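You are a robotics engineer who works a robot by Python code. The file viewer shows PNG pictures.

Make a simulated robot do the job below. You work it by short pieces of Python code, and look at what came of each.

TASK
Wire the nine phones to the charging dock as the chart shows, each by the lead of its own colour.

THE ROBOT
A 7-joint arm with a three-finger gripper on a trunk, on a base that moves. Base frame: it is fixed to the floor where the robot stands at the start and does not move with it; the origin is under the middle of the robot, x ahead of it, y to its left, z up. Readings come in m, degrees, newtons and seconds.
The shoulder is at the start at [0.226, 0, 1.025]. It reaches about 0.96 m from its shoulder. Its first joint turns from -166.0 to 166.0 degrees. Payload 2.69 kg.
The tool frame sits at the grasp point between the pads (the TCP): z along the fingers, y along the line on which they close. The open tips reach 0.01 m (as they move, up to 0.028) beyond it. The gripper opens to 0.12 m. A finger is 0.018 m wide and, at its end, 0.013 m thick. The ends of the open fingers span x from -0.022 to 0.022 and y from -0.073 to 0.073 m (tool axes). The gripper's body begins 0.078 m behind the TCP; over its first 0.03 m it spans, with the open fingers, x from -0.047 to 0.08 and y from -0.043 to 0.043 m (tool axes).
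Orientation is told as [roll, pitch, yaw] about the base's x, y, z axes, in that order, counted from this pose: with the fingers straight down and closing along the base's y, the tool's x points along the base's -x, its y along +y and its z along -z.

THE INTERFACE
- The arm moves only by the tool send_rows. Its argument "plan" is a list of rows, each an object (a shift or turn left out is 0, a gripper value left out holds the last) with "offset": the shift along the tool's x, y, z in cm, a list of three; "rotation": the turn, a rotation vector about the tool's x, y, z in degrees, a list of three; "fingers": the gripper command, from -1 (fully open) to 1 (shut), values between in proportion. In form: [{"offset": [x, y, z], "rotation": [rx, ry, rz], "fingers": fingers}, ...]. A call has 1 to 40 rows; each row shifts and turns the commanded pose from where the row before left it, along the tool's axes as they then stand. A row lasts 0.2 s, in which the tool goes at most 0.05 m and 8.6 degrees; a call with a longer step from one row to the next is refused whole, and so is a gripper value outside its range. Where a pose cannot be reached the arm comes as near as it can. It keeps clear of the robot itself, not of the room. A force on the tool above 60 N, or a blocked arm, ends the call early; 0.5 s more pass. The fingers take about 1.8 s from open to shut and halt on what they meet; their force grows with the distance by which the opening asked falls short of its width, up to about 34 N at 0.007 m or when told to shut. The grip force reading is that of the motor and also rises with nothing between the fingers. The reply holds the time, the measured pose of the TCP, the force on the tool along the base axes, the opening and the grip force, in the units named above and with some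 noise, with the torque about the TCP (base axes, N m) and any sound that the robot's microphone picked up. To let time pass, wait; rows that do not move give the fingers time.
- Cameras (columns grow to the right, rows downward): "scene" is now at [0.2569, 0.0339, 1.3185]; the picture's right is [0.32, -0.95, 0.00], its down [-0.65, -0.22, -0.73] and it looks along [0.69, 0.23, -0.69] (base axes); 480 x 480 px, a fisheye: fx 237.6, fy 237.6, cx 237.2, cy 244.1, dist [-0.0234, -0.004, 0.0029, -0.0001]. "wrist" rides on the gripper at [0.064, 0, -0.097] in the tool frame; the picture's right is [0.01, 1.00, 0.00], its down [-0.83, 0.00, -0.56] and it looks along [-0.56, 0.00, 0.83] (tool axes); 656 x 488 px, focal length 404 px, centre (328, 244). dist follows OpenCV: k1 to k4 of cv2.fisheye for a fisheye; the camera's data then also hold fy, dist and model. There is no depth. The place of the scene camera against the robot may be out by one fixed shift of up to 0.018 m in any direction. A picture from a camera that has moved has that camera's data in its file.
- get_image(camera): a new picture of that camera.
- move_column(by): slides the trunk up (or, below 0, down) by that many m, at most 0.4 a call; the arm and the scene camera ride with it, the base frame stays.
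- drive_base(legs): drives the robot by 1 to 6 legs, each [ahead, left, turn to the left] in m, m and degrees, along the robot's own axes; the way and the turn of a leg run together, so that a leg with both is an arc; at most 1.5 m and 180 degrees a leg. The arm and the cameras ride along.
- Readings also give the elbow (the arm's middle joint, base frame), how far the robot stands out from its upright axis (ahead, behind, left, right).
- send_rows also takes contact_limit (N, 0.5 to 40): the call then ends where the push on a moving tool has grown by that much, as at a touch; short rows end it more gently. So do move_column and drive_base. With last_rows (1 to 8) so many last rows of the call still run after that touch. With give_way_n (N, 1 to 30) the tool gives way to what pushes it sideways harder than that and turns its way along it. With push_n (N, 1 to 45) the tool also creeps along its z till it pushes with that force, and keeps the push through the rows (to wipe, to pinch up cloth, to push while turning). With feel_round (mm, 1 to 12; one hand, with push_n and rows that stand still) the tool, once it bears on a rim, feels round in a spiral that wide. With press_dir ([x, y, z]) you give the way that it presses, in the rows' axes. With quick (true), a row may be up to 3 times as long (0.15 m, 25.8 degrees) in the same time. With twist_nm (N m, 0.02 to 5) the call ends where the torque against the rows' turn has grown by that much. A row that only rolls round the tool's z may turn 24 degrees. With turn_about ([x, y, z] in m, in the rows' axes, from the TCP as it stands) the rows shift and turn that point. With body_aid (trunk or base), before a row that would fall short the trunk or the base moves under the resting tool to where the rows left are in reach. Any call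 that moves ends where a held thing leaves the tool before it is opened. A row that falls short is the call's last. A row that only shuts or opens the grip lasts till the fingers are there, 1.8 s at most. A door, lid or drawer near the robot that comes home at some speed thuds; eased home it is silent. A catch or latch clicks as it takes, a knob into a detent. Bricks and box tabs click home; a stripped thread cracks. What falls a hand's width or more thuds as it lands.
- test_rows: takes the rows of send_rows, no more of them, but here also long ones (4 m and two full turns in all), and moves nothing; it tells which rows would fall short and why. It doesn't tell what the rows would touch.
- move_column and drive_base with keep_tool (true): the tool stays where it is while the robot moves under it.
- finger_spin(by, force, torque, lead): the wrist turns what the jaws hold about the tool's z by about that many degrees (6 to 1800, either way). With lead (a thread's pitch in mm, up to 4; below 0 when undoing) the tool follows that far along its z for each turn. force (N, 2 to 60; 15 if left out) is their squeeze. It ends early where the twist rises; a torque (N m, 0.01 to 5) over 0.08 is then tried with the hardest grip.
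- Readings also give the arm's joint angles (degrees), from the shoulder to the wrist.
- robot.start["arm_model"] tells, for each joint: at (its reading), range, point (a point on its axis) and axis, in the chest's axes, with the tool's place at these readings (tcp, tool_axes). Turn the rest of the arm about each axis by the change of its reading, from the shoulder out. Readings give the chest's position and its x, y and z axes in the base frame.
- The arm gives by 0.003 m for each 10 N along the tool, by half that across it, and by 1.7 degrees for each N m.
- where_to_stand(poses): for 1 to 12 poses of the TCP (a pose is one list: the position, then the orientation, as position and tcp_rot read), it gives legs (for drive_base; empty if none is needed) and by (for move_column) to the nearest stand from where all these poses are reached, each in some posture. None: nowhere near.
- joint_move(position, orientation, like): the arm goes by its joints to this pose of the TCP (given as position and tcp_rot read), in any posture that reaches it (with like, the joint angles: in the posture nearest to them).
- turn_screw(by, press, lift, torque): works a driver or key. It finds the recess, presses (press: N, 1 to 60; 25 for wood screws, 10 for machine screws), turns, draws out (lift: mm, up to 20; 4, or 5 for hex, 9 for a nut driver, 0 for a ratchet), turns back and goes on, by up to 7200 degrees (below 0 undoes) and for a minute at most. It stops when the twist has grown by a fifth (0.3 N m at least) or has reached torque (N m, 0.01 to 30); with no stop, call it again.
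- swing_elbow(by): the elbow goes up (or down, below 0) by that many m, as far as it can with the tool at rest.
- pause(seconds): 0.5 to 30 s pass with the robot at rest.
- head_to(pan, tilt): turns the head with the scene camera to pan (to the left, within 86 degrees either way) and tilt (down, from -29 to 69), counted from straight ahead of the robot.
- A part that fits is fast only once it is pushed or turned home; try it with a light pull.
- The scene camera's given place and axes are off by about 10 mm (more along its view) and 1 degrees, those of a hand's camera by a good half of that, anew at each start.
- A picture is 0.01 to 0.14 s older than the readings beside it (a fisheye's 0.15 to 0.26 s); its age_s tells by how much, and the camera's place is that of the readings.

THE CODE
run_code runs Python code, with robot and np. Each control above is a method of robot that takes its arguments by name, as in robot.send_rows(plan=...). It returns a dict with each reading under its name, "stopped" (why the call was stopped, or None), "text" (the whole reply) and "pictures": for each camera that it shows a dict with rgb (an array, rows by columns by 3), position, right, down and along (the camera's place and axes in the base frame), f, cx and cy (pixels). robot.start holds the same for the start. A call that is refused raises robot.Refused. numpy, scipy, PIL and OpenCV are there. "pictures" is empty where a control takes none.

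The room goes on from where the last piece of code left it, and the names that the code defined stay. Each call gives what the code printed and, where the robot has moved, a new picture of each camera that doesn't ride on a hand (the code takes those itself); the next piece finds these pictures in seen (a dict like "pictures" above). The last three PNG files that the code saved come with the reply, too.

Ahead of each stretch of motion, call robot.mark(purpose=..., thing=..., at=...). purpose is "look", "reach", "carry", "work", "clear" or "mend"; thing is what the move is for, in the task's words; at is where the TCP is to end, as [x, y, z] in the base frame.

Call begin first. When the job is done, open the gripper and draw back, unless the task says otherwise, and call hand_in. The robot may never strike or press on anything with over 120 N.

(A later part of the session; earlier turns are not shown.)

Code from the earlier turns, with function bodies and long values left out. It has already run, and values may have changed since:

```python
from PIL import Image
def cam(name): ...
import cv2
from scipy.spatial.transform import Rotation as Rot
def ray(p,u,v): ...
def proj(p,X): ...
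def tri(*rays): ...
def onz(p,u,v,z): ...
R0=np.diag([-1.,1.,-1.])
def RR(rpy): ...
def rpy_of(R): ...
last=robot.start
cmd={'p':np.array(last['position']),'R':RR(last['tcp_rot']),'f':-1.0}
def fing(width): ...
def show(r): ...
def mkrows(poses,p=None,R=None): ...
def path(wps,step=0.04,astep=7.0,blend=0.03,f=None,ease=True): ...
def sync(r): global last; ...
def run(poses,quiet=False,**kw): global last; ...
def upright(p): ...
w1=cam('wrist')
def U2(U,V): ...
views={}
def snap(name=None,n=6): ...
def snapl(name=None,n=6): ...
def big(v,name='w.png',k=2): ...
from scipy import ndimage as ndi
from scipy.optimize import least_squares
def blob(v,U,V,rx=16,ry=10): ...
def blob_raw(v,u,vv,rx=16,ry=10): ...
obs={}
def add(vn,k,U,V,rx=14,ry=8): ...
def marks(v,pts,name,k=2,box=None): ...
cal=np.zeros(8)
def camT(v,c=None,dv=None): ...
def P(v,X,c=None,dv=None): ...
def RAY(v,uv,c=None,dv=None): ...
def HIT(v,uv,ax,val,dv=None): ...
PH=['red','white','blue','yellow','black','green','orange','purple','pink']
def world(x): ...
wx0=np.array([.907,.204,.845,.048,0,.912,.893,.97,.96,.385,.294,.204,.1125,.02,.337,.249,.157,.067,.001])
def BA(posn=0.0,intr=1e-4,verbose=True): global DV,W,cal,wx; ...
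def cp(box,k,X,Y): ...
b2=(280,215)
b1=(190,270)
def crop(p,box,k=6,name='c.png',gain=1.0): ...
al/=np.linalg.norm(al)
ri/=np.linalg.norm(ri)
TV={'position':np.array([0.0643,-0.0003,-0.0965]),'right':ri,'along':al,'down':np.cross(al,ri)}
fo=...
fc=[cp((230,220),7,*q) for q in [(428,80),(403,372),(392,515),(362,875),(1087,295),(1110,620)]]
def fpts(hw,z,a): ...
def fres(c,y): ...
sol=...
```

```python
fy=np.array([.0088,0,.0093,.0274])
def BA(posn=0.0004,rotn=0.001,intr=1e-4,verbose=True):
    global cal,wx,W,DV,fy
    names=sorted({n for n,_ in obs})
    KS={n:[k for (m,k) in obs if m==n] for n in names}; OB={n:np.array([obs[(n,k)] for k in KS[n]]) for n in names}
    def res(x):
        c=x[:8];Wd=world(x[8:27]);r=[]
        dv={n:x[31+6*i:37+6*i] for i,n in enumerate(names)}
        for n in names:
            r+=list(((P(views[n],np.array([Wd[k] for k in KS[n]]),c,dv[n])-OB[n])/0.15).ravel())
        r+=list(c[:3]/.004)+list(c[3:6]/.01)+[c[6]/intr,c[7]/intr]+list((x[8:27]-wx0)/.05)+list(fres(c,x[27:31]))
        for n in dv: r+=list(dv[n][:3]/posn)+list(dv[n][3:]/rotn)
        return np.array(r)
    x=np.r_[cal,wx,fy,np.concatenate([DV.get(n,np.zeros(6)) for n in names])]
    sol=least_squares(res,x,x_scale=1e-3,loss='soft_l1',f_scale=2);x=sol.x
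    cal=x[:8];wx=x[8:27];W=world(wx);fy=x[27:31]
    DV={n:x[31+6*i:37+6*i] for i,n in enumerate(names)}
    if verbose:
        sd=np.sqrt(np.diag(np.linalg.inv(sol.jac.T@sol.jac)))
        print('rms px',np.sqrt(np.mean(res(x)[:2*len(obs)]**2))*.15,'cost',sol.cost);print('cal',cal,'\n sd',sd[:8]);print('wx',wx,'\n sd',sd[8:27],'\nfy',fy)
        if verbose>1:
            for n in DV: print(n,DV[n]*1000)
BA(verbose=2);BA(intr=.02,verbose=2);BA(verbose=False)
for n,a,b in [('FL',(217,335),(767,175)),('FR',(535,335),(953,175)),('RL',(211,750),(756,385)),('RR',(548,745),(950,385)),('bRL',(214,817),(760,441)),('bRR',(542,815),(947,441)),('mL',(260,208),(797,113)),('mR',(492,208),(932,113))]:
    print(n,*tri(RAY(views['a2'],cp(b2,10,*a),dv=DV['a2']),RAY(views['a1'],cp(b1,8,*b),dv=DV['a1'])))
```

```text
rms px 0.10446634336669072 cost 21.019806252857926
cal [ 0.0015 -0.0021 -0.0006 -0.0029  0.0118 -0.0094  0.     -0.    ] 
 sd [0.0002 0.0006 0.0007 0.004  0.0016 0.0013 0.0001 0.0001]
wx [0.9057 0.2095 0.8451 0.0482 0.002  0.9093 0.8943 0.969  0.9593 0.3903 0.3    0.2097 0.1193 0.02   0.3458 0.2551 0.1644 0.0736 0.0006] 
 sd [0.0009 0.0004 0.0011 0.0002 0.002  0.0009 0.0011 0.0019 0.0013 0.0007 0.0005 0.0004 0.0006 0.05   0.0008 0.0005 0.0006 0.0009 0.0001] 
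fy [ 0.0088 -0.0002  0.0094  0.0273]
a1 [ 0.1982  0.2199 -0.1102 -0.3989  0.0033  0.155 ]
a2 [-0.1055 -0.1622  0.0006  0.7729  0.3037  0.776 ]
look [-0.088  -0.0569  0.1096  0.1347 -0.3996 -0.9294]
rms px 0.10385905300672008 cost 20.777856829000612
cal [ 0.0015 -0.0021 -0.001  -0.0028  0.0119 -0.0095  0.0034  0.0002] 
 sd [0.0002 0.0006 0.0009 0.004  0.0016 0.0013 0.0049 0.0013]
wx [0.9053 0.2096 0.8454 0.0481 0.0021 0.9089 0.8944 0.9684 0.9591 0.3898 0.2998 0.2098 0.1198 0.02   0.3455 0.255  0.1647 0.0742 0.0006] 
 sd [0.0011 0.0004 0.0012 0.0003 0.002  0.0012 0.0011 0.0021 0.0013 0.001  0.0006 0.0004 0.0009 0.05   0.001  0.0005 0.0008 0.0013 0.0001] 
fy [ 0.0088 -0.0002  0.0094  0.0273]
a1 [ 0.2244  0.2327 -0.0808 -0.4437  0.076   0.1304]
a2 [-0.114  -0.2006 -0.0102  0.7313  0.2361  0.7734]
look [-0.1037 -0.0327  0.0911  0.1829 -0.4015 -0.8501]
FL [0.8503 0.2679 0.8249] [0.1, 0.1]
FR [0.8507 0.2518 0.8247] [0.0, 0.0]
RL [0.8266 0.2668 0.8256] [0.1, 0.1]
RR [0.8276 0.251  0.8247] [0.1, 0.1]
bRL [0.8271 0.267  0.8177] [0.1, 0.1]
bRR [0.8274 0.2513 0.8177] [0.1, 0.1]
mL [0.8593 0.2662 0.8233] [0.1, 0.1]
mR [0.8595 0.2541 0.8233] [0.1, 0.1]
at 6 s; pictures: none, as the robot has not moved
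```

```python
from scipy.spatial import ConvexHull
ZT=0.817
DIM={'A':dict(L=.024,W=.016,H=.008,l=.009,w=.012,h=.0045),'C':dict(L=.021,W=.012,H=.0065,l=.0065,w=.0083,h=.0026),'B':dict(L=.022,W=.009,H=.009,l=.009,w=.0055,h=.0055)}
RF=0.0008
def prot(q): return Rot.from_euler('ZYX',q[3:6]).as_matrix()
_sp=np.array([[np.cos(a)*np.cos(b),np.sin(a)*np.cos(b),np.sin(b)] for a in np.linspace(0,2*np.pi,16,endpoint=False) for b in np.linspace(-np.pi/2,np.pi/2,9)])
def shapes(ty,d):
    cs=np.array([[x,y,z] for x in(-d['L']+RF,-RF) for y in(-d['W']/2+RF,d['W']/2-RF) for z in(-d['H']/2+RF,d['H']/2-RF)])
    body=(cs[:,None]+RF*_sp[None]).reshape(-1,3)
    a=np.linspace(0,2*np.pi,24,endpoint=False)
    if ty=='B': met=np.array([[x,d['w']/2*np.cos(t),d['w']/2*np.sin(t)] for x in(0,d['l']) for t in a])
    else: met=np.array([[x,y,z] for x in(0,d['l']) for y in(-d['w']/2,d['w']/2) for z in(-d['h']/2,d['h']/2)])
    boot=np.array([[x,r*np.cos(t),r*np.sin(t)] for x,r in((-d['L'],.0032),(-d['L']-.01,.0024)) for t in a])
    return body,met,boot
def inside(poly,pt,m): return cv2.pointPolygonTest(poly.astype(np.float32),(float(pt[0]),float(pt[1])),True)>-m
def outline(v,ty,d,q,dv=None,sp=1.5):
    R=prot(q);S=shapes(ty,d);pr=[P(v,s@R.T+q[:3],dv=dv) for s in S];hs=[ConvexHull(x).vertices for x in pr]
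    polys=[x[h] for x,h in zip(pr,hs)]
    o,_=camT(v,dv=dv);oc=R.T@(o-q[:3]);out=[]
    for j in(0,1):
        h=hs[j]
        for a,b in zip(h,np.roll(h,-1)):
            e=pr[j][b]-pr[j][a];ln=np.linalg.norm(e)
            if ln<2.5 and not(ty=='B' and j==1 and ln>.8): continue
            nrm=np.array([e[1],-e[0]])/ln;n=max(1,int((ln-1.5)/sp))
            for t in (np.linspace(1/ln,1-1/ln,n) if n>1 else [.5]):
                pt=pr[j][a]+t*e
                if j==0 and oc[0]<-d['L'] and inside(polys[2],pt,1): continue
                if j==0 and oc[0]>0 and inside(polys[1],pt,1): continue
                if j==1 and inside(polys[0],pt,1.5): continue
                out.append((j,a,b,t,pt,nrm))
    return out
def sample(img,pts): return np.stack([ndi.map_coordinates(img[...,c],[pts[...,1]-.5,pts[...,0]-.5],order=1,mode='nearest') for c in range(3)],-1)
def labimg(v):
    if 'lab' not in v:
        l=cv2.cvtColor(v['rgb'].astype(np.float32)/255,cv2.COLOR_RGB2Lab); v['lab']=ndi.gaussian_filter(l,(.5,.5,0))
    return v['lab']
def edges(v,ol,Rg):
    pts=np.array([o[4] for o in ol]);ns=np.array([o[5] for o in ol]);ts=np.arange(-Rg-1,Rg+1.01,.25)
    tg=ns[:,::-1]*[1,-1]
    pf=sum(sample(labimg(v),pts[:,None]+ns[:,None]*ts[None,:,None]+k*tg[:,None]) for k in(-.7,0,.7))/3
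    g=np.linalg.norm(pf[:,4:]-pf[:,:-4],axis=2);tt=ts[2:-2]
    i=np.argmax(g*np.exp(-.5*(tt/Rg)**2),axis=1);off=[];st=[]
    for k in range(len(ol)):
        m=np.abs(tt-tt[i[k]])<=1.0;w_=np.clip(g[k]-.6*g[k,i[k]],0,None)*m
        off.append((w_*tt).sum()/max(w_.sum(),1e-9));st.append(g[k,i[k]])
    return pts+ns*np.array(off)[:,None],ns,np.array(st)
def fitplug(vs,ty,q0,sig,dims=(),d0=None,Rs=(4,3,2,1.5,1.2),mask=None,dvs=None):
    """q=(x,y,z,yaw,pitch,roll) of body's front-face centre; sig: prior sd"""
    d=dict(d0 or DIM[ty]);q0=np.array(q0,float);q=q0.copy();dd0=np.array([d[k] for k in dims]);dvs=dvs or [None]*len(vs)
    for Rg in Rs:
        data=[]
        for v,dv in zip(vs,dvs):
            ol=[o for o in outline(v,ty,d,q,dv) if 3<o[4][0]<653 and 3<o[4][1]<485 and (mask is None or mask(o))]
            if not ol: continue
            e,ns,st=edges(v,ol,Rg);data.append((v,dv,ol,e,ns,np.clip(st/6,0,1)))
        def res(x):
            d2=dict(d);d2.update(zip(dims,x[6:]));S=shapes(ty,d2);R=prot(x);r=[]
            for v,dv,ol,e,ns,wt in data:
                X=np.array([S[j][a]*(1-t)+S[j][b]*t for j,a,b,t,_,_ in ol])@R.T+x[:3]
                r.append(((P(v,X,dv=dv)-e)*ns).sum(1)*wt/.4)
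            return np.concatenate(r)
        def full(x):
            r=res(x);return np.r_[np.sign(r)*np.sqrt(np.log1p(r*r)),(x[:6]-q0)/sig,(x[6:]-dd0)/.002]
        sol=least_squares(full,np.r_[q,[d[k] for k in dims]],x_scale=np.r_[[1e-3]*3,[.03]*3,[1e-3]*len(dims)],max_nfev=25)
        q=sol.x[:6];d.update(zip(dims,sol.x[6:]))
    r=res(sol.x)*.4
    return q,d,float(np.median(np.abs(r)))
def overlay(v,ty,q,d=None,k=8,half=(45,55),gain=1.5,dv=None,extra=()):
    d=d or DIM[ty];c=P(v,q[:3]+prot(q)@[-.006,0,0],dv=dv);cx,cy=int(656-c[0]),int(488-c[1])
    box=(cx-half[0],cy-half[1],cx+half[0],cy+half[1])
    im=np.array(Image.fromarray(np.clip(upright(v)*gain,0,255).astype(np.uint8)).crop(box).resize((2*half[0]*k,2*half[1]*k),Image.BICUBIC))
    f=lambda p:(int(round((656-p[0]-box[0])*k-.5)),int(round((488-p[1]-box[1])*k-.5)))
    for o in outline(v,ty,d,q,dv): cv2.circle(im,f(o[4]),1,(0,255,255),-1)
    for X in extra: cv2.drawMarker(im,f(P(v,X,dv=dv)),(255,0,255),cv2.MARKER_CROSS,12,1)
    return im
def side(ims,name='c.png'):
    h=max(i.shape[0] for i in ims);Image.fromarray(np.hstack([np.pad(i,((0,h-i.shape[0]),(0,4),(0,0))) for i in ims])).save(name)
def guess(v,ty,front,rear,dv=None):
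    z=ZT+DIM[ty]['H'];a=HIT(v,U2(*front),2,z,dv);b=HIT(v,U2(*rear),2,z,dv)
    return np.array([a[0],a[1],z-DIM[ty]['H']/2,np.arctan2(*(a-b)[1::-1]),0,0])
A1,A2=views['a1'],views['a2'];SG=np.array([.005,.005,.003,.2,.002,.002]);al6=('L','W','H','l','w')
fits={}
for nm,ty,f_,r_ in [('orA','A',(595,584),(593,636)),('whA','A',(840,658),(868,718)),('whB','B',(958,641),(982,692)),('bkA','A',(1130,618),(1152,676)),('bkB','B',(1256,634),(1278,687)),('yeC','C',(443,582),(432,630)),('orB','B',(705,583),(707,631))]:
    vn=['look','a1','a2'] if nm in('orA','whA','whB') else ['look','a1']
    q,d,e=fitplug([views[n] for n in vn],ty,guess(A1,ty,f_,r_,DV['a1']),SG,dims=al6,dvs=[DV[n] for n in vn],Rs=(3,2,1.5,1.2));fits[nm]=(q,d)
    print(nm,q,{k:round(x*1000,2) for k,x in d.items()},round(e,2))
side([overlay(A2,'A',*fits['orA'],dv=DV['a2'],k=6),overlay(A2,'B',*fits['whB'],dv=DV['a2'],k=6),overlay(A1,'C',*fits['yeC'],dv=DV['a1'],k=10,half=(25,33))])
```

```text
orA [0.851  0.2599 0.8211 0.0368 0.0002 0.0003] {'L': np.float64(23.9), 'W': np.float64(15.87), 'H': np.float64(6.82), 'l': np.float64(8.23), 'w': np.float64(11.86), 'h': 4.5} 0.11
whA [0.8195 0.1785 0.8208 0.2125 0.0005 0.    ] {'L': np.float64(23.41), 'W': np.float64(15.67), 'H': np.float64(7.86), 'l': np.float64(8.91), 'w': np.float64(12.03), 'h': 4.5} 0.15
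whB [ 0.8281  0.141   0.8204  0.211  -0.      0.    ] {'L': np.float64(21.68), 'W': np.float64(8.82), 'H': np.float64(7.5), 'l': np.float64(8.79), 'w': np.float64(5.53), 'h': 5.5} 0.15
bkA [ 0.8378  0.0789  0.8209 -0.1372  0.0002 -0.    ] {'L': np.float64(23.3), 'W': np.float64(15.43), 'H': np.float64(7.69), 'l': np.float64(8.24), 'w': np.float64(12.01), 'h': 4.5} 0.12
bkB [ 0.8323  0.0411  0.821  -0.1416  0.0002 -0.    ] {'L': np.float64(21.45), 'W': np.float64(8.18), 'H': np.float64(7.68), 'l': np.float64(8.41), 'w': np.float64(5.4), 'h': 5.5} 0.08
yeC [ 0.8518  0.3132  0.8209 -0.0106 -0.     -0.    ] {'L': np.float64(21.52), 'W': np.float64(11.31), 'H': np.float64(5.91), 'l': np.float64(5.74), 'w': np.float64(7.48), 'h': 2.6} 0.1
orB [0.852  0.2218 0.8206 0.0432 0.     0.0001] {'L': np.float64(20.83), 'W': np.float64(8.43), 'H': np.float64(8.86), 'l': np.float64(9.1), 'w': np.float64(5.5), 'h': 5.5} 0.08
at 6 s; pictures: c.png
```

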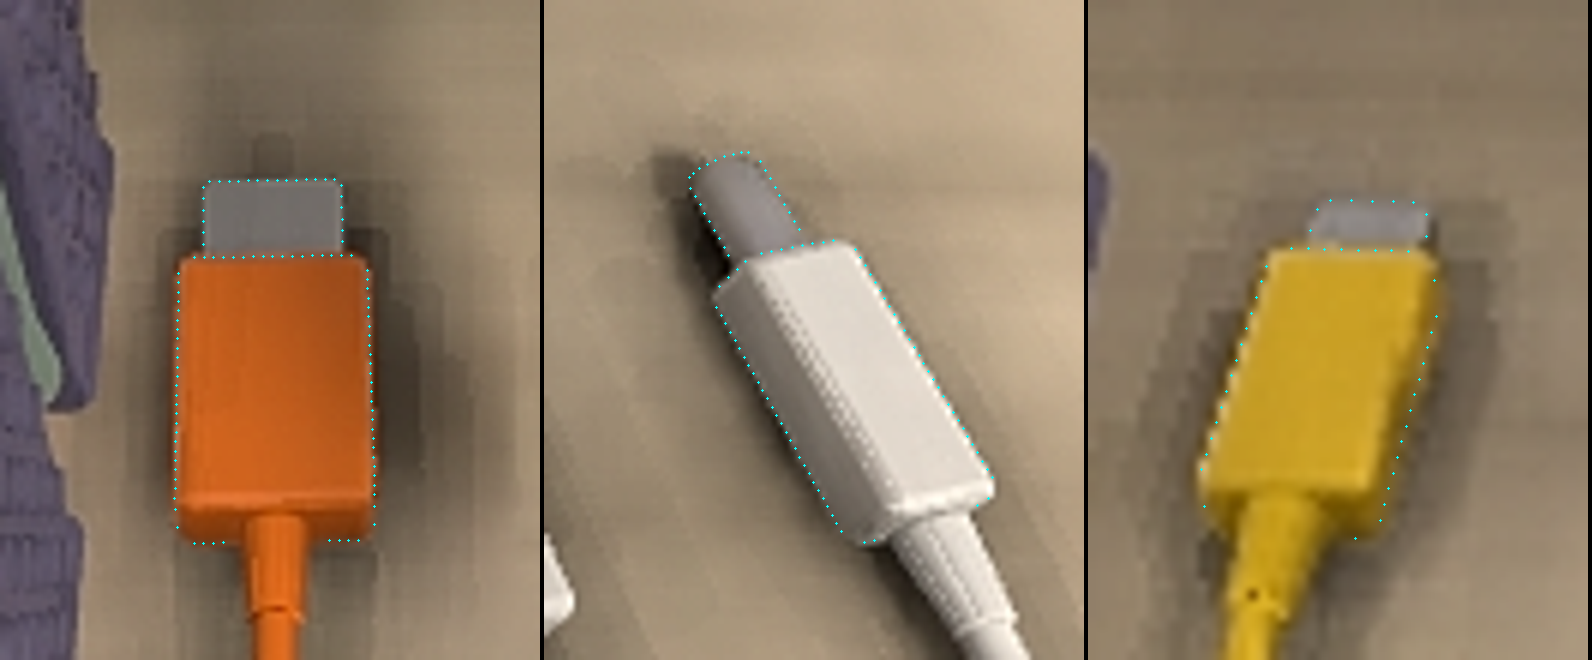

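```python
DIM={'A':dict(L=.0236,W=.0158,H=.0078,l=.0088,w=.012,h=.0045),'C':dict(L=.0216,W=.0117,H=.0065,l=.0063,w=.008,h=.0026),'B':dict(L=.0216,W=.0087,H=.008,l=.0088,w=.0055,h=.0055)}
CT=np.array([TV['right'],TV['down'],TV['along']]).T
def act(v):
    C=np.array([v['right'],v['down'],v['along']]).T;u_,_,vt=np.linalg.svd(C);C=u_@vt
    R=C@CT.T;return v['position']-R@TV['position'],R
vcount=[0]
def look(name=None,n=5,quiet=False):
    vcount[0]+=1;name=name or 'v%d'%vcount[0]
    v=snap(name,n);v['name']=name;p,R=act(v);v['p'],v['R']=p,R
    if not quiet: print(name,'act',p,rpy_of(R).round(2),'err mm',((p-cmd['p'])*1000).round(1),'w',last['grip_width'])
    cmd['p'],cmd['R']=p,R
    return v
def here():
    v=snap(None,1);p,R=act(v);cmd['p'],cmd['R']=p,R;return p,R
here()
q=fits['orA'][0];yw=np.degrees(q[3]);g=q[:3]-0.023*prot(q)[:,0]
robot.mark(purpose='reach',thing='orange lead, dock plug',at=[g[0],g[1],0.846])
run(path([([g[0]-.003,g[1],0.875],[0,0,yw]),([g[0],g[1],0.856],[0,0,yw])],step=.025,f=fing(0.030)))
v=look('a3');q3,d,e=fitplug([v],'A',q,[.003,.003,.0003,.1,.002,.002]);print(q3,e)
big(v,'w1.png');side([overlay(v,'A',q3)])
```

```text
t 7.6 p [0.8253, 0.2581, 0.8549] rot [0.1, 0.0, 2.5] F [-0.6, -0.1, -0.3] T [0.04, 0.0, 0.03] w 0.0298 0.0 stop None
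a3 act [0.8261 0.2576 0.8552] [0.04 0.07 2.6 ] err mm [-1.9 -1.5 -0.8] w 0.0298
[0.8505 0.2584 0.821  0.0389 0.0022 0.0001] 0.203917501906823
at 8 s; pictures: scene, w1.png, c.png
```

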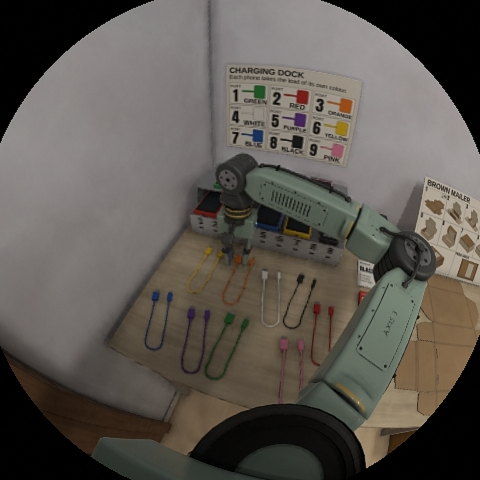

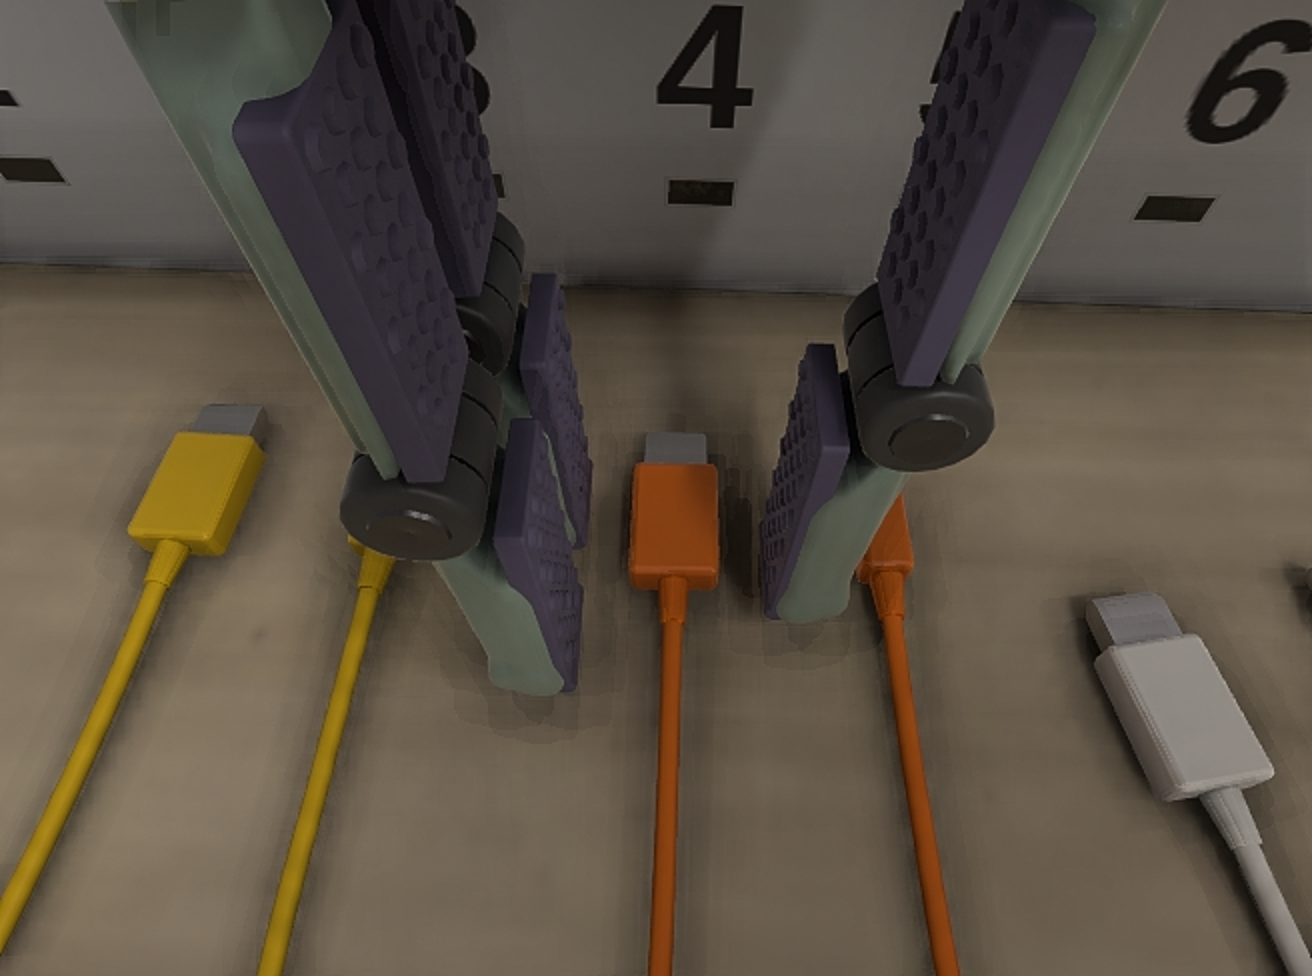

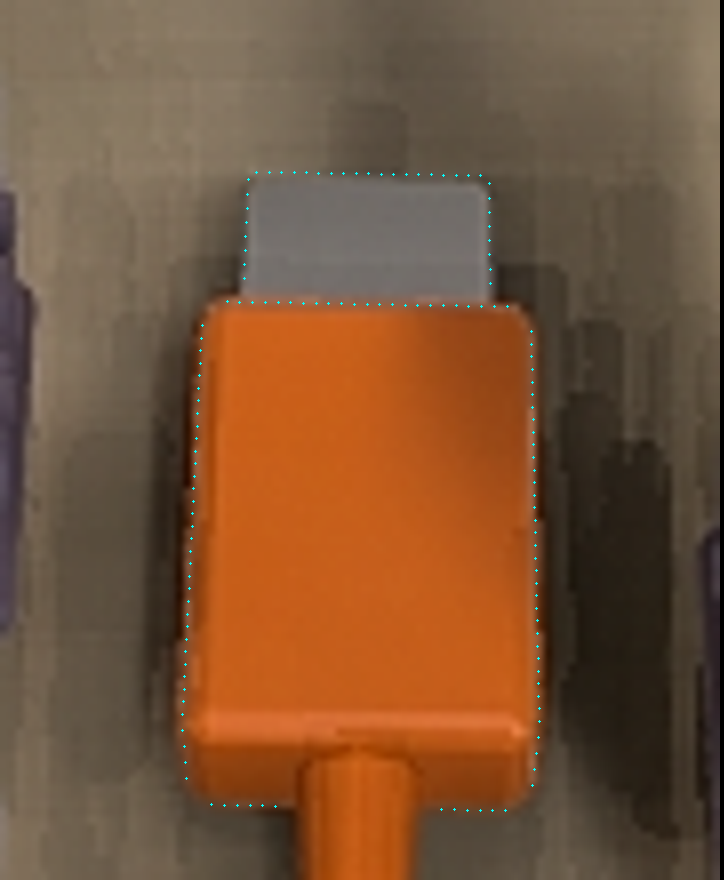

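```python
add('a3','4',701,192,24,12);add('a3','6',1174,209,26,12)
for k in '46': print(k,obs[('a3',k)]-P(v,W[k]),HIT(v,obs[('a3',k)],0,W[k][0])-W[k])
BA(posn=.001,verbose=2)
g=q3[:3]-0.023*prot(q3)[:,0];print(g)
r=run(path([([g[0],g[1],0.8462],[0,0,np.degrees(q3[3])])],step=.005),contact_limit=3)
print(r['text']);v=look('a4')
```

```text
4 [-3.5127 -0.214 ] [ 0.     -0.0015 -0.    ]
6 [-4.4323 -0.0179] [ 0.     -0.0017  0.0001]
rms px 0.10097466313814533 cost 21.443376270761263
cal [ 0.0015 -0.002  -0.0006 -0.0022  0.012  -0.0093  0.      0.    ] 
 sd [0.0002 0.0007 0.0007 0.005  0.0015 0.0013 0.0001 0.0001]
wx [0.9051 0.2092 0.8454 0.0481 0.0021 0.9087 0.8945 0.9684 0.9593 0.3896 0.2995 0.2094 0.1192 0.02   0.3453 0.2547 0.1642 0.0736 0.0006] 
 sd [0.0014 0.0006 0.0015 0.0003 0.002  0.0015 0.0013 0.0024 0.0014 0.0011 0.0007 0.0006 0.001  0.05   0.0011 0.0007 0.0009 0.0013 0.0001] 
fy [ 0.0088 -0.0002  0.0094  0.0273]
a1 [ 0.1766 -0.0398 -0.1147 -0.6674 -0.0222 -0.0309]
a2 [-0.3805 -0.5579  0.0543  0.6665  0.2559  0.9412]
a3 [ 0.0976  1.0511 -0.1587  0.4703  0.0134 -0.1065]
look [ 0.1032 -0.382   0.2192  0.0232 -0.2886 -0.8946]
[0.8275 0.2575 0.8211]
t 9.2 p [0.8281, 0.2575, 0.8479] rot [0.2, -0.4, 2.1] F [1.9, -0.4, 1.4] T [-0.06, 0.0, 0.03] w 0.0298 0.0 stop stopped in row 4: the force on the tool changed by as much as was asked; the commanded pose now lies on the row's line, as far along as the tool got
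clock: 9.2
position: [0.8281, 0.2575, 0.8479]
tcp_rot: [0.2, -0.4, 2.1]
ft_force: [1.9, -0.4, 1.4]
wrist_torque: [-0.06, 0.0, 0.03]
grip_width: 0.0298
grasp_force: 0.0
joint angles: [32.3, 94.0, -84.3, 108.2, 95.2, -93.9, 74.3]
elbow: [0.709, -0.086, 1.0509]
joints allow a turn about the tool's z of: [100.0, -240.0]
trunk travel left (down, up): [-0.603, 0.01]
robot x, y, heading: [0.1606, 0.0786, 0.2]
stands out: [0.716, 0.306, 0.306, 0.306]
chest position: [0.2844, 0.0783, 1.0259]
chest axes: [[1.0, 0.0001, 0.0001], [-0.0001, 1.0, 0.0], [-0.0001, 0.0, 1.0]]
head pan, tilt: [18.6, 43.5]
stopped in row 4: the force on the tool changed by as much as was asked; the commanded pose now lies on the row's line, as far along as the tool got
a4 act [0.8284 0.2567 0.8468] [ 0.14 -0.5   2.05] err mm [ 0.3 -0.8 -1.1] w 0.0298
at 9 s; pictures: scene
```

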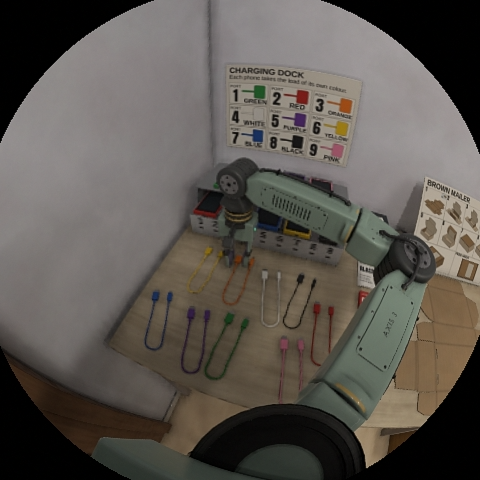

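```python
q4,d,e=fitplug([v],'A',q3,[.003,.003,.0003,.1,.002,.002]);print(q4,e)
def intool(v,q): 
    return v['R'].T@(q[:3]-v['p']), Rot.from_matrix((v['R']@R0.T).T@prot(q)).as_euler('ZYX',degrees=True)
print(intool(v,q4))
p1=cmd['p']+[0,0,0.0013]
r=run([(p1,RR([0,0,2.1]),None),(p1,RR([0,0,2.1]),1.0)])
v=look('a5');big(v,'w1.png')
q5,d,e=fitplug([v],'A',q4,[.003,.003,.0003,.1,.002,.002]);print(q5,e,intool(v,q5))
side([overlay(views['a4'],'A',q4,k=7),overlay(v,'A',q5,k=7)])
```

```text
[0.8508 0.259  0.8211 0.0374 0.0044 0.0005] 0.20750845231818033
(array([-0.0223,  0.0014,  0.0259]), array([ 0.0932,  0.7551, -0.1143]))
t 11.0 p [0.83, 0.2579, 0.8491] rot [-0.1, 0.2, 2.1] F [-0.7, 0.2, -0.3] T [0.01, 0.0, 0.02] w 0.016 34.1 stop None
a5 act [0.8291 0.2576 0.85  ] [-0.09  0.22  1.97] err mm [0.7 0.9 1.9] w 0.016
[0.8525 0.2581 0.8221 0.0186 0.0059 0.0006] 0.28228877788487755 (array([-0.0235, -0.0002,  0.0277]), array([-0.9086,  0.1171,  0.1267]))
at 11 s; pictures: scene, w1.png, c.png
```

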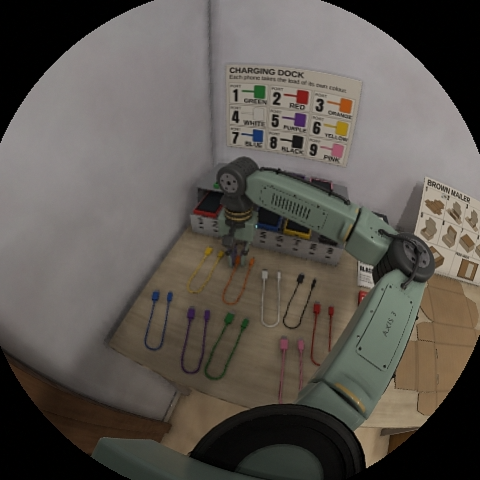

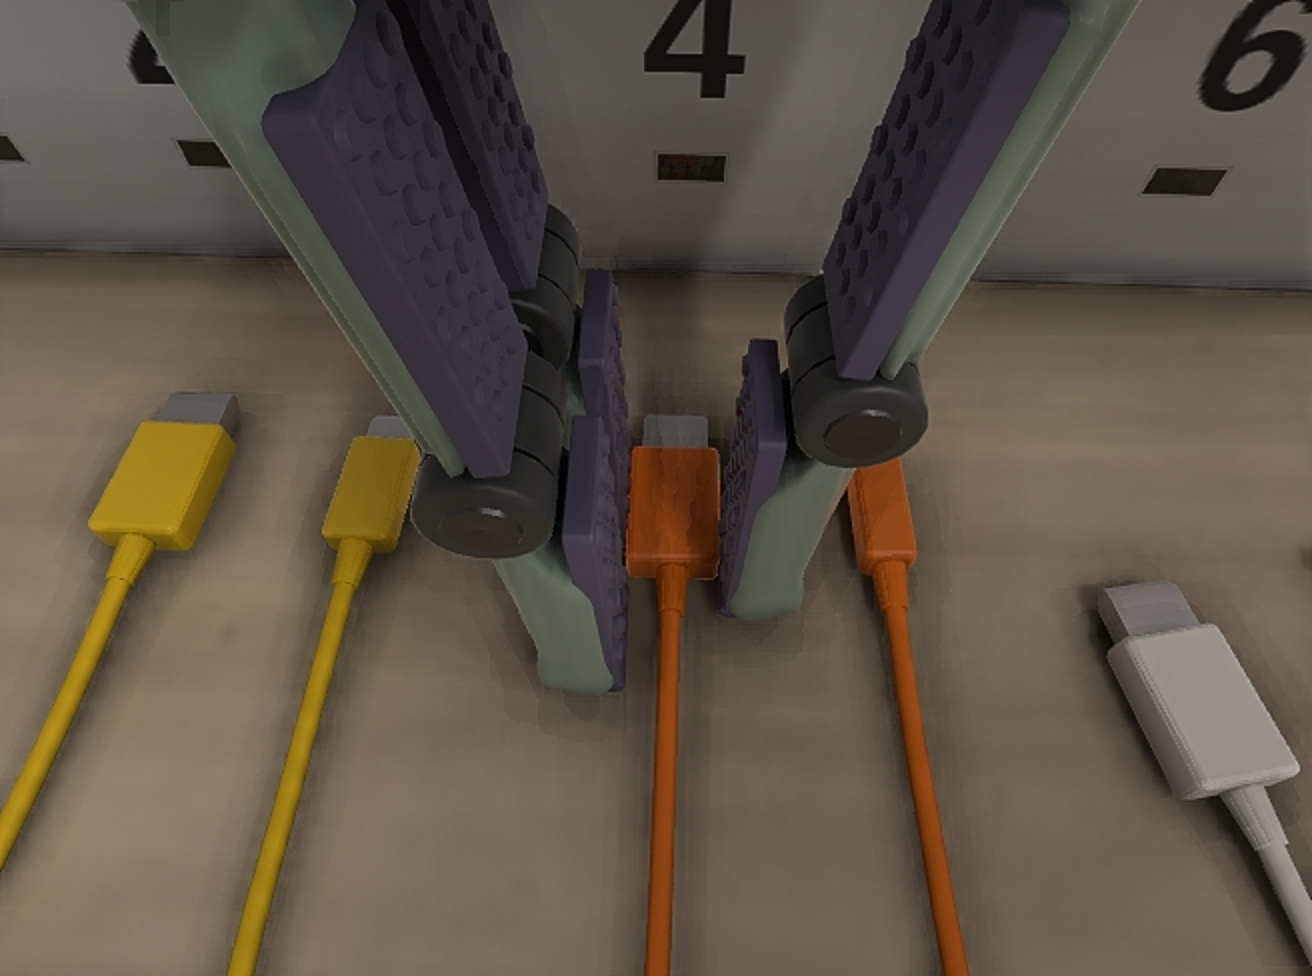

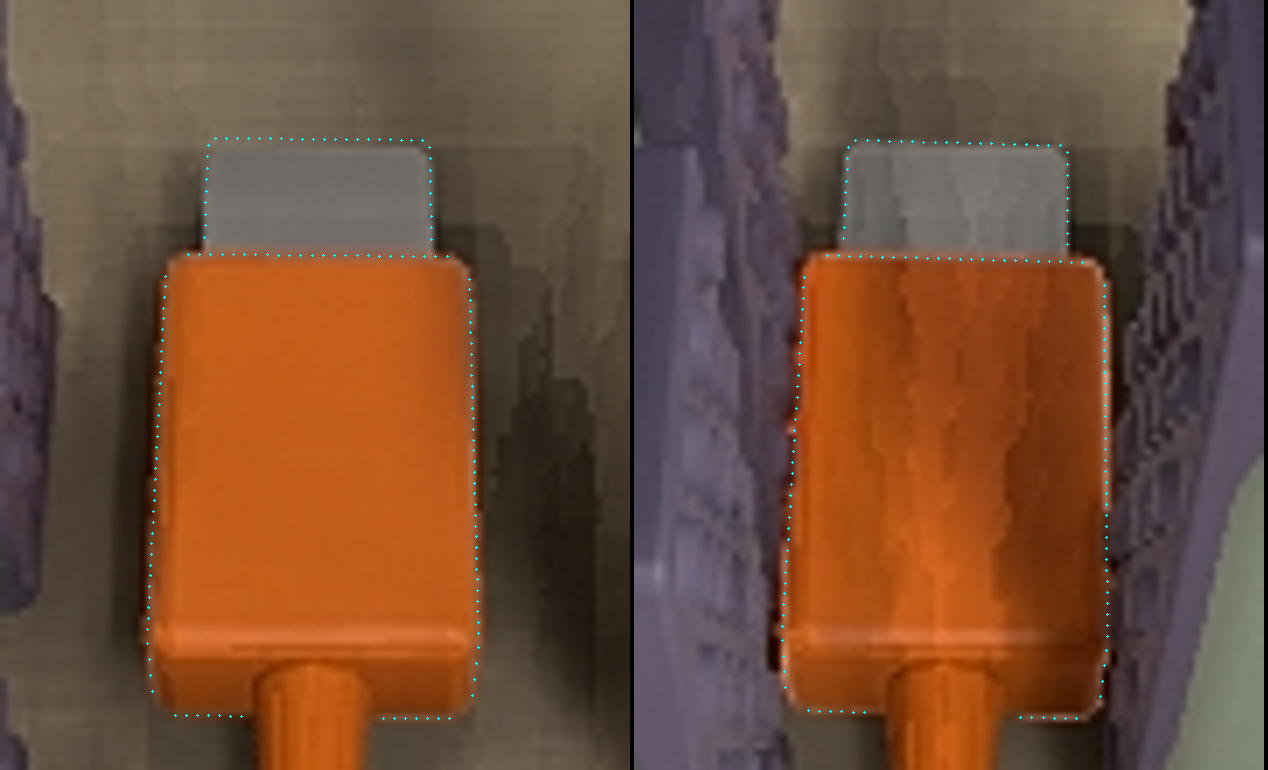

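```python
def rect(v,c,hw,hh,res=.00015,dv=None):
    ny,nz=int(round(hw/res)),int(round(hh/res))
    yy,zz=np.meshgrid(-np.arange(-ny,ny+1)*res,-np.arange(-nz,nz+1)*res)
    X=np.stack([c[0]-wx[4]*yy,c[1]+yy,c[2]+zz],-1).reshape(-1,3)
    uv=P(v,X,dv=dv).reshape(yy.shape+(2,)).astype(np.float32)-.5
    return cv2.remap(v['rgb'].astype(np.float32),uv[...,0],uv[...,1],cv2.INTER_CUBIC,borderMode=cv2.BORDER_CONSTANT)
u8=lambda a,g=1.6:np.clip(a*g,0,255).astype(np.uint8)
ims=[u8(rect(views['a5'],W['4'],.012,.008,.00006),2.2),u8(rect(views['a2'],W['blue'],.012,.008,.00006,DV['a2']),2),u8(rect(views['a1'],W['white'],.012,.008,.00006,DV['a1'])),u8(rect(views['a2'],W['5'],.012,.008,.00006,DV['a2']),2)]
side(ims,'c1.png')
Image.fromarray(np.vstack([u8(rect(views[n],W['5']+[0,0,.02],.235,.04,.0003,DV[n]),1.3) for n in('look','a1','a2')])).save('c2.png')
```

```text
at 11 s; pictures: c1.png, c2.png
```

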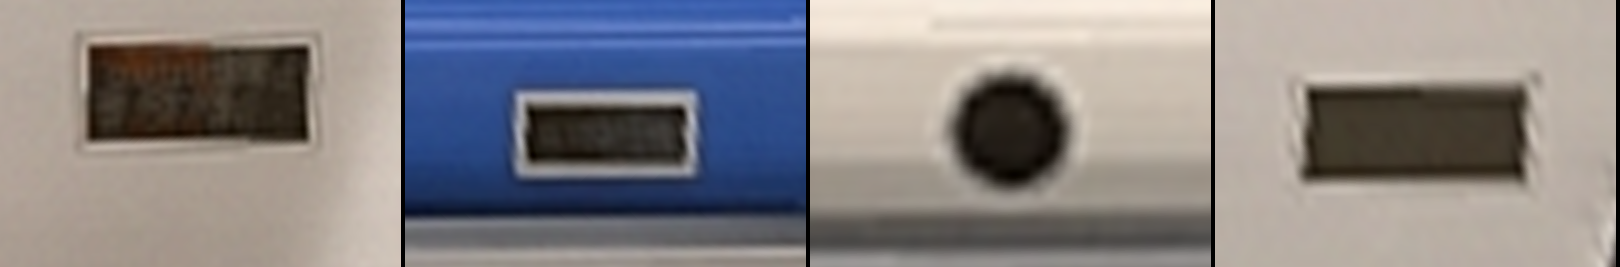

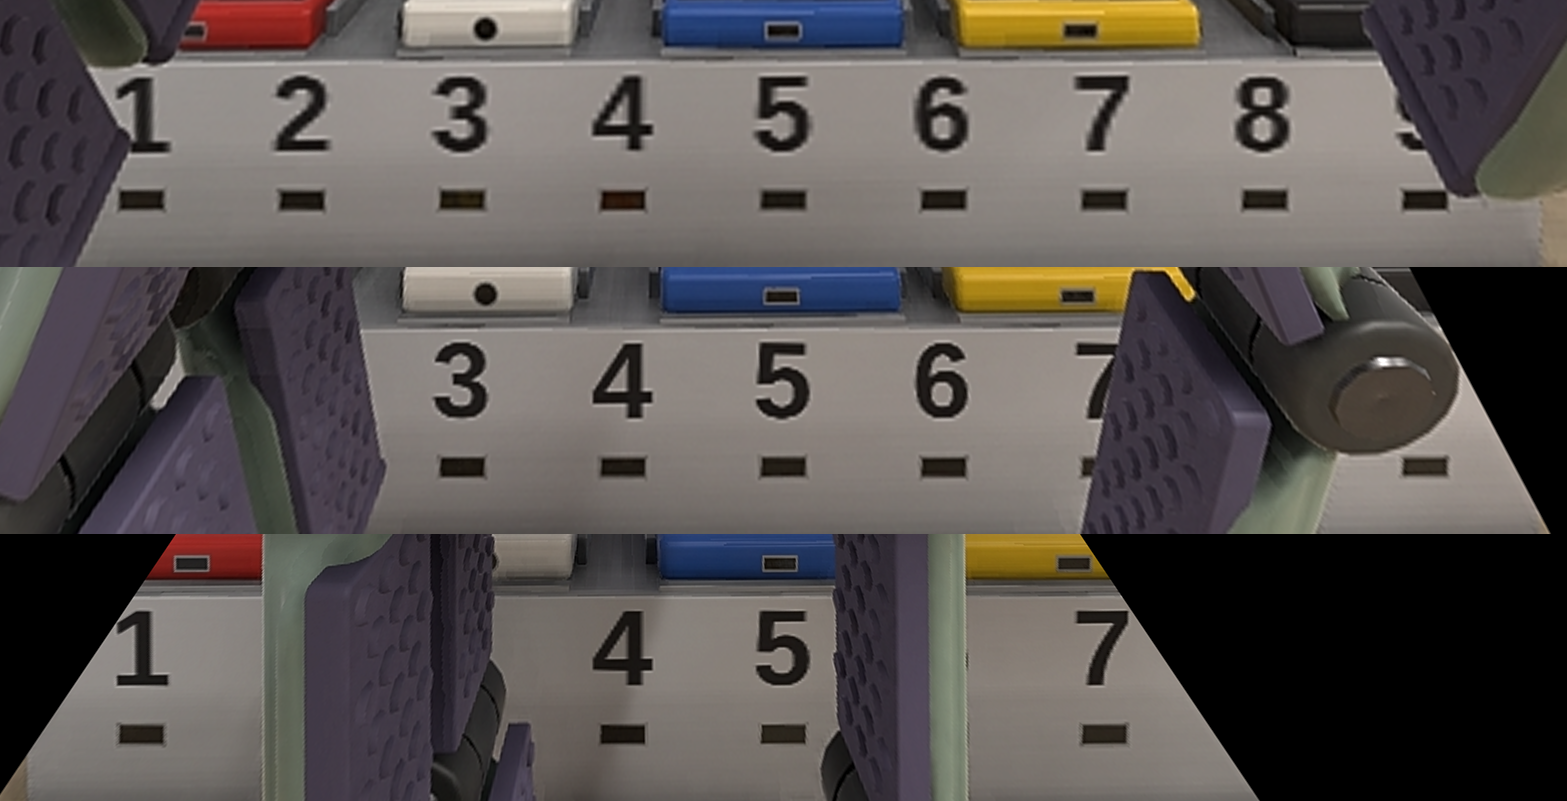

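```python
RES=.00015
def synth(kind):
    hw,hh={'P':(.009,.005),'C':(.0065,.0036),'B':(.0052,.0048)}[kind]
    ny,nz=int(round(hw/RES)),int(round(hh/RES));s=5
    yy,zz=np.meshgrid((np.arange((2*ny+1)*s)-((2*ny+1)*s-1)/2)*RES/s,(np.arange((2*nz+1)*s)-((2*nz+1)*s-1)/2)*RES/s)
    if kind=='P': t=np.where((abs(yy)<.0066)&(abs(zz)<.00285),.2,1.)
    elif kind=='C': t=np.where((abs(yy)<.0047)&(abs(zz)<.0018),.2,np.where((abs(yy)<.0055)&(abs(zz)<.0026),1.,.7))
    else: t=np.where(yy**2+zz**2<.0034**2,.2,np.where(yy**2+zz**2<.0041**2,1.,.7))
    return ndi.gaussian_filter(cv2.resize(t.astype(np.float32),(2*ny+1,2*nz+1),interpolation=cv2.INTER_AREA),1.5)
TP={str(i):synth('P') for i in range(1,10)}
for k in PH: TP[k]=synth('B' if k in('white','black','orange') else 'C')
NZ=0.0258
def LM(k,Wd=None):
    Wd=Wd or W
    return Wd[k[1]]+[0,0,NZ] if k[0]=='n' else Wd[k]
def grey(a,k): return np.ascontiguousarray(a.max(2) if k in PH else a.mean(2),dtype=np.float32)
def match(v,k,dv=None,sr=.005):
    t=TP[k];c=LM(k);uv=P(v,c,dv=dv);o,C=camT(v,dv=dv)
    if (c-o)@C[:,2]<.03 or not(5<uv[0]<651 and 3<uv[1]<485): return None,0
    n=int(round(sr/RES));a=grey(rect(v,c,(t.shape[1]//2+n)*RES,(t.shape[0]//2+n)*RES,RES,dv),k)
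    m=cv2.matchTemplate(a,t,cv2.TM_CCOEFF_NORMED);j,i=np.unravel_index(m.argmax(),m.shape)
    if min(i,j)==0 or i==m.shape[1]-1 or j==m.shape[0]-1: return None,0
    sub=lambda a_,b_,c_:.5*(a_-c_)/(a_-2*b_+c_-1e-9)
    dy=-(i-n+sub(*m[j,i-1:i+2]))*RES;dz=-(j-n+sub(*m[j-1:j+2,i]))*RES
    return P(v,c+[-wx[4]*dy,dy,dz],dv=dv),float(m.max())
def locate(v,keys=None,thr=.88,sr=.005,verbose=True,store=True,dv0=None,posn=.0012,rotn=.001):
    dv=dv0
    for it,s_ in enumerate((sr,.002)):
        got={}
        for k in keys or TP:
            uv,sc=match(v,k,dv,s_)
            if sc>(thr-.1 if k in PH else thr+.03*(k[0]=='n')): got[k]=(uv,sc)
        if not got:
            print('no landmarks');v['dv']=np.zeros(6);break
        X=np.array([LM(k) for k in got]);O=np.array([g[0] for g in got.values()])
        f=lambda x:np.r_[((P(v,X,dv=x)-O)/.25).ravel(),x[:3]/posn,x[3:]/rotn]
        sol=least_squares(f,np.zeros(6),x_scale=1e-3,loss='soft_l1',f_scale=2);dv=sol.x;v['dv']=dv
    if got:
        rs=P(v,X,dv=dv)-O;v['got']=got
        if store and 'name' in v:
            for key in [k for k in obs if k[0]==v['name']]: del obs[key]
            for (k,g),e in zip(got.items(),rs):
                if np.abs(e).max()<1.5: obs[(v['name'],k)]=g[0]
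            DV[v['name']]=dv
        if verbose: print(v.get('name'),'dv',(dv*1000).round(2),{k:(round(g[1],2),*[float(z) for z in e.round(1)]) for (k,g),e in zip(got.items(),rs)})
    p,R=act(v);dR=Rot.from_rotvec(v['dv'][3:]).as_matrix();o=v['position']
    v['P']=o+v['dv'][:3]+dR@(p-o);v['RR']=dR@R
    return v['dv']
def mknum(i,v): TP['n%d'%i]=grey(rect(v,LM('n%d'%i),.0105,.0135,RES,v['dv']),'n')
for n in('look','a1','a2'): views[n]['name']=n;locate(views[n])
w1['name']='w1';views['w1']=w1;locate(w1,store=False,posn=.004,rotn=.003,sr=.012)
for i,n in {1:'a2',2:'look',3:'a1',4:'a2',5:'a2',6:'a1',7:'a2',8:'look',9:'w1'}.items(): mknum(i,views[n])
for n in('look','a1','a2','a3','a4','a5'): locate(views[n])
_w=world
def world(x):
    Wd=_w(x)
    for i in range(1,10): Wd['n%d'%i]=Wd[str(i)]+[0,0,NZ]
    return Wd
BA(posn=.001,verbose=2)
for n in('a2','a3','a4','a5'):
    v=views[n];locate(v,verbose=False);qq,d,e=fitplug([v],'A',q3,[.003,.003,.0002,.1,.002,.002],dvs=[v['dv']]);print(n,'tool',v['P'],'plug',qq,v['RR'].T@(qq[:3]-v['P']),e)
```

```text
look dv [ 0.09 -0.47  0.31  0.14 -0.07 -0.76] {'1': (0.98, -0.0, 0.0), '2': (0.98, 0.0, 0.1), '3': (0.98, -0.1, 0.0), '4': (0.98, 0.0, 0.1), '5': (0.97, 0.0, 0.0), '6': (0.98, -0.0, 0.0), '7': (0.98, -0.0, 0.0), '8': (0.98, 0.0, -0.0), '9': (0.92, -0.2, 0.1), 'white': (0.88, -0.0, -0.0), 'blue': (0.92, 0.2, -0.1), 'yellow': (0.81, 0.2, -0.1), 'green': (0.92, -0.0, -0.0), 'orange': (0.87, 0.0, -0.1), 'purple': (0.92, 0.0, -0.0), 'pink': (0.83, -0.1, -0.0)}
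a1 dv [ 0.09 -0.14 -0.1  -0.37 -0.1   0.12] {'3': (0.99, -0.1, 0.1), '4': (0.98, 0.0, 0.1), '5': (0.98, -0.0, -0.0), '6': (0.98, -0.1, 0.1), '9': (0.98, -0.1, -0.0), 'white': (0.88, -0.0, -0.1), 'blue': (0.93, -0.1, -0.1), 'yellow': (0.83, 0.0, -0.0), 'green': (0.93, 0.1, 0.1), 'orange': (0.9, 0.0, -0.1), 'purple': (0.96, 0.2, -0.0)}
a2 dv [-0.46 -0.38  0.11  0.34 -0.04  0.32] {'1': (0.99, 0.1, 0.0), '4': (0.98, -0.2, 0.0), '5': (0.99, 0.0, -0.0), '7': (0.98, 0.1, 0.0), 'red': (0.91, 0.0, -0.0), 'blue': (0.89, 0.0, -0.0), 'yellow': (0.78, -0.0, -0.0)}
w1 dv [-0.1  -1.42 -2.25  1.29  3.23 -1.7 ] {'2': (0.96, 0.1, 0.1), '3': (0.97, 0.1, 0.1), '4': (0.97, 0.0, 0.0), '5': (0.96, -0.0, 0.0), '6': (0.97, -0.0, 0.1), '7': (0.97, -0.0, -0.0), '8': (0.96, -0.0, 0.0), '9': (0.96, -0.1, 0.0), 'white': (0.86, 0.1, 0.1), 'blue': (0.89, -0.1, -0.0), 'yellow': (0.81, 0.2, 0.1), 'green': (0.83, 0.0, -0.1), 'orange': (0.86, -0.1, -0.1), 'purple': (0.8, -0.0, -0.1), 'pink': (0.83, -0.2, -0.1)}
look dv [ 0.09 -0.41  0.32  0.11 -0.06 -0.85] {'1': (0.98, -0.0, 0.0), '2': (0.98, 0.0, 0.1), '3': (0.98, -0.1, 0.0), '4': (0.98, 0.0, 0.1), '5': (0.97, -0.0, 0.0), '6': (0.98, -0.1, 0.0), '7': (0.98, -0.0, 0.0), '8': (0.98, -0.0, -0.0), '9': (0.92, -0.2, 0.1), 'white': (0.88, -0.0, -0.0), 'blue': (0.92, 0.2, -0.1), 'yellow': (0.81, 0.1, -0.1), 'green': (0.92, -0.0, -0.0), 'orange': (0.87, -0.0, -0.1), 'purple': (0.92, 0.0, -0.0), 'pink': (0.83, -0.1, -0.0), 'n2': (1.0, -0.0, -0.0), 'n3': (0.96, 0.0, 0.1), 'n4': (0.95, 0.1, -0.1), 'n5': (0.96, 0.0, 0.0), 'n6': (0.96, 0.0, 0.1), 'n8': (1.0, -0.0, -0.0)}
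a1 dv [ 0.09 -0.13 -0.1  -0.37 -0.1   0.1 ] {'3': (0.99, -0.1, 0.1), '4': (0.98, 0.0, 0.1), '5': (0.98, -0.0, -0.0), '6': (0.98, -0.1, 0.1), '9': (0.98, -0.1, -0.0), 'white': (0.88, -0.0, -0.1), 'blue': (0.93, -0.1, -0.1), 'yellow': (0.83, 0.0, -0.0), 'green': (0.93, 0.1, 0.1), 'orange': (0.9, 0.0, -0.1), 'purple': (0.96, 0.2, -0.0), 'n3': (1.0, -0.0, -0.0), 'n4': (0.98, 0.0, 0.0), 'n5': (0.97, 0.0, -0.0), 'n6': (1.0, -0.0, 0.0)}
a2 dv [-0.46 -0.39  0.11  0.34 -0.04  0.32] {'1': (0.99, 0.1, 0.0), '4': (0.98, -0.2, 0.0), '5': (0.99, 0.0, -0.0), '7': (0.98, 0.1, 0.0), 'red': (0.91, 0.0, -0.0), 'blue': (0.89, 0.0, -0.0), 'yellow': (0.78, -0.0, 0.0), 'n1': (1.0, 0.0, -0.0), 'n4': (1.0, -0.0, -0.0), 'n5': (1.0, -0.0, 0.0), 'n7': (1.0, 0.0, -0.0)}
a3 dv [ 0.09  1.04 -0.12  0.27  0.01 -0.04] {'4': (0.98, 0.0, 0.1), '6': (0.99, 0.0, -0.1)}
a4 dv [-0.43  0.44  0.15  0.42  0.01 -0.25] {'4': (0.98, 0.0, 0.1), '6': (0.99, -0.0, -0.1)}
a5 dv [-0.57 -0.15 -1.99  0.2   0.19 -0.12] {'4': (0.98, -0.0, 0.0), '6': (0.99, 0.0, -0.1)}
rms px 0.049754356946147583 cost 14.10709319702217
cal [ 0.0015 -0.0021 -0.0005 -0.0032  0.0122 -0.0092  0.     -0.    ] 
 sd [0.0002 0.0004 0.0007 0.0026 0.0013 0.0013 0.0001 0.0001]
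wx [0.9053 0.2092 0.8458 0.0481 0.0026 0.909  0.8947 0.9675 0.9598 0.3897 0.2995 0.2093 0.1191 0.02   0.3449 0.2546 0.1643 0.0741 0.0007] 
 sd [0.0007 0.0005 0.0008 0.0001 0.0017 0.0007 0.0009 0.0016 0.001  0.0006 0.0005 0.0005 0.0006 0.05   0.0008 0.0005 0.0006 0.0008 0.0001] 
fy [ 0.0088 -0.0002  0.0094  0.0273]
a1 [ 0.2032 -0.2461  0.0213 -0.4391 -0.2841  0.3174]
a2 [-0.2176 -0.5006  0.377   0.1955  0.2368  0.7879]
a3 [ 0.3072  0.9883  0.1488  0.2294 -0.0532  0.0497]
a4 [-0.2155  0.4001  0.4368  0.487  -0.0397 -0.2841]
a5 [-0.3301 -0.1954 -1.7146  0.084   0.219  -0.0447]
look [ 0.2555 -0.3828  0.3387 -0.1204 -0.1241 -1.0066]
a2 tool [0.8051 0.2508 0.8998] plug [0.8508 0.2595 0.821  0.0354 0.0033 0.    ] [-0.0458  0.0094  0.0786] 0.16799771419203394
a3 tool [0.8264 0.2586 0.8554] plug [ 0.8509  0.2594  0.8211  0.039   0.0042 -0.0002] [-0.0245 -0.0003  0.0343] 0.19949988960631773
a4 tool [0.8282 0.2571 0.8472] plug [0.8508 0.2594 0.8212 0.0374 0.0044 0.0005] [-0.0225  0.0014  0.0262] 0.21404086132062833
a5 tool [0.8287 0.2574 0.8482] plug [0.8517 0.2579 0.8211 0.0181 0.0043 0.0002] [-0.0231 -0.0002  0.027 ] 0.2526848533148243
at 11 s; pictures: none, as the robot has not moved
```

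```python
for n in('a3','a4','a5'):
    v=views[n];qq,d,e=fitplug([v],'A',q3,[.003,.003,.003,.1,.002,.002],dvs=[v['dv']],mask=lambda o:o[0]==1 or abs(o[5][1])>.7);print(n,qq,e)
def look(name=None,n=5,loc=True,verbose=True,**kw):
    vcount[0]+=1;name=name or 'v%d'%vcount[0]
    v=snap(name,n);v['name']=name;p,R=act(v);v['p'],v['R']=p,R;v['dv']=np.zeros(6);v['P'],v['RR']=p,R;v['got']={}
    if loc: locate(v,verbose=False,**kw)
    good=len(v['got'])>=2
    if verbose: print(name,'tool',v['P'],rpy_of(v['RR']).round(2),'minus cmd',((v['P']-cmd['p'])*1000).round(1),'dv',(v['dv'][:3]*1000).round(1),list(v['got']))
    if good: cmd['p']=v['P'].copy()
    cmd['R']=v['RR'].copy()
    return v
v=views['a5'];cmd['p'],cmd['R']=v['P'].copy(),v['RR'].copy()
q5,d,e=fitplug([v],'A',q3,[.003,.003,.0002,.1,.002,.002],dvs=[v['dv']])
held={'ty':'A','t':v['RR'].T@(q5[:3]-v['P']),'R':v['RR'].T@prot(np.r_[q5[:4],0,0])}
def heldq(p,R):
    return np.r_[p+R@held['t'],Rot.from_matrix(R@held['R']).as_euler('ZYX')]
def toolfor(key,gap,off=(0,0,0)):
    Rp=Rot.from_euler('z',wx[4]).as_matrix();R=Rp@held['R'].T
    front=W[key]+np.array(off)-Rp[:,0]*(gap+DIM[held['ty']]['l'])
    return front-R@held['t'],R
p,R=toolfor('3',.006);print(p,rpy_of(R))
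robot.mark(purpose='carry',thing='orange lead to dock port 3',at=list(p))
run(path([(cmd['p']+[0.002,0,0.028],None),(p+[-.012,0,.002],R),(p,R)],step=.02,blend=.015))
v=look('a6');big(v,'w1.png')
qh=heldq(v['P'],v['RR'])
side([overlay(v,'A',qh,dv=v['dv'],half=(55,70),k=7,extra=[W['3']])])
```

```text
a3 [0.8515 0.2594 0.8202 0.0413 0.003  0.0001] 0.1150787279004
a4 [0.8513 0.2595 0.8205 0.0345 0.0032 0.0002] 0.20302013533430474
a5 [0.852  0.258  0.8206 0.0197 0.0036 0.0001] 0.2154262685808026
[0.8673 0.3052 0.8729] [-0.0853  0.2288  1.0777]
t 12.8 p [0.8677, 0.3049, 0.8729] rot [0.0, 0.0, 1.0] F [-0.4, -0.3, -0.2] T [0.0, -0.01, 0.01] w 0.016 34.1 stop None
a6 tool [0.8681 0.3057 0.8722] [-0.04 -0.02  1.14] minus cmd [ 0.8  0.5 -0.7] dv [ 1.1  0.3 -0.7] ['1', '5', 'red', 'white', 'n3']
at 13 s; pictures: scene, w1.png, c.png
```

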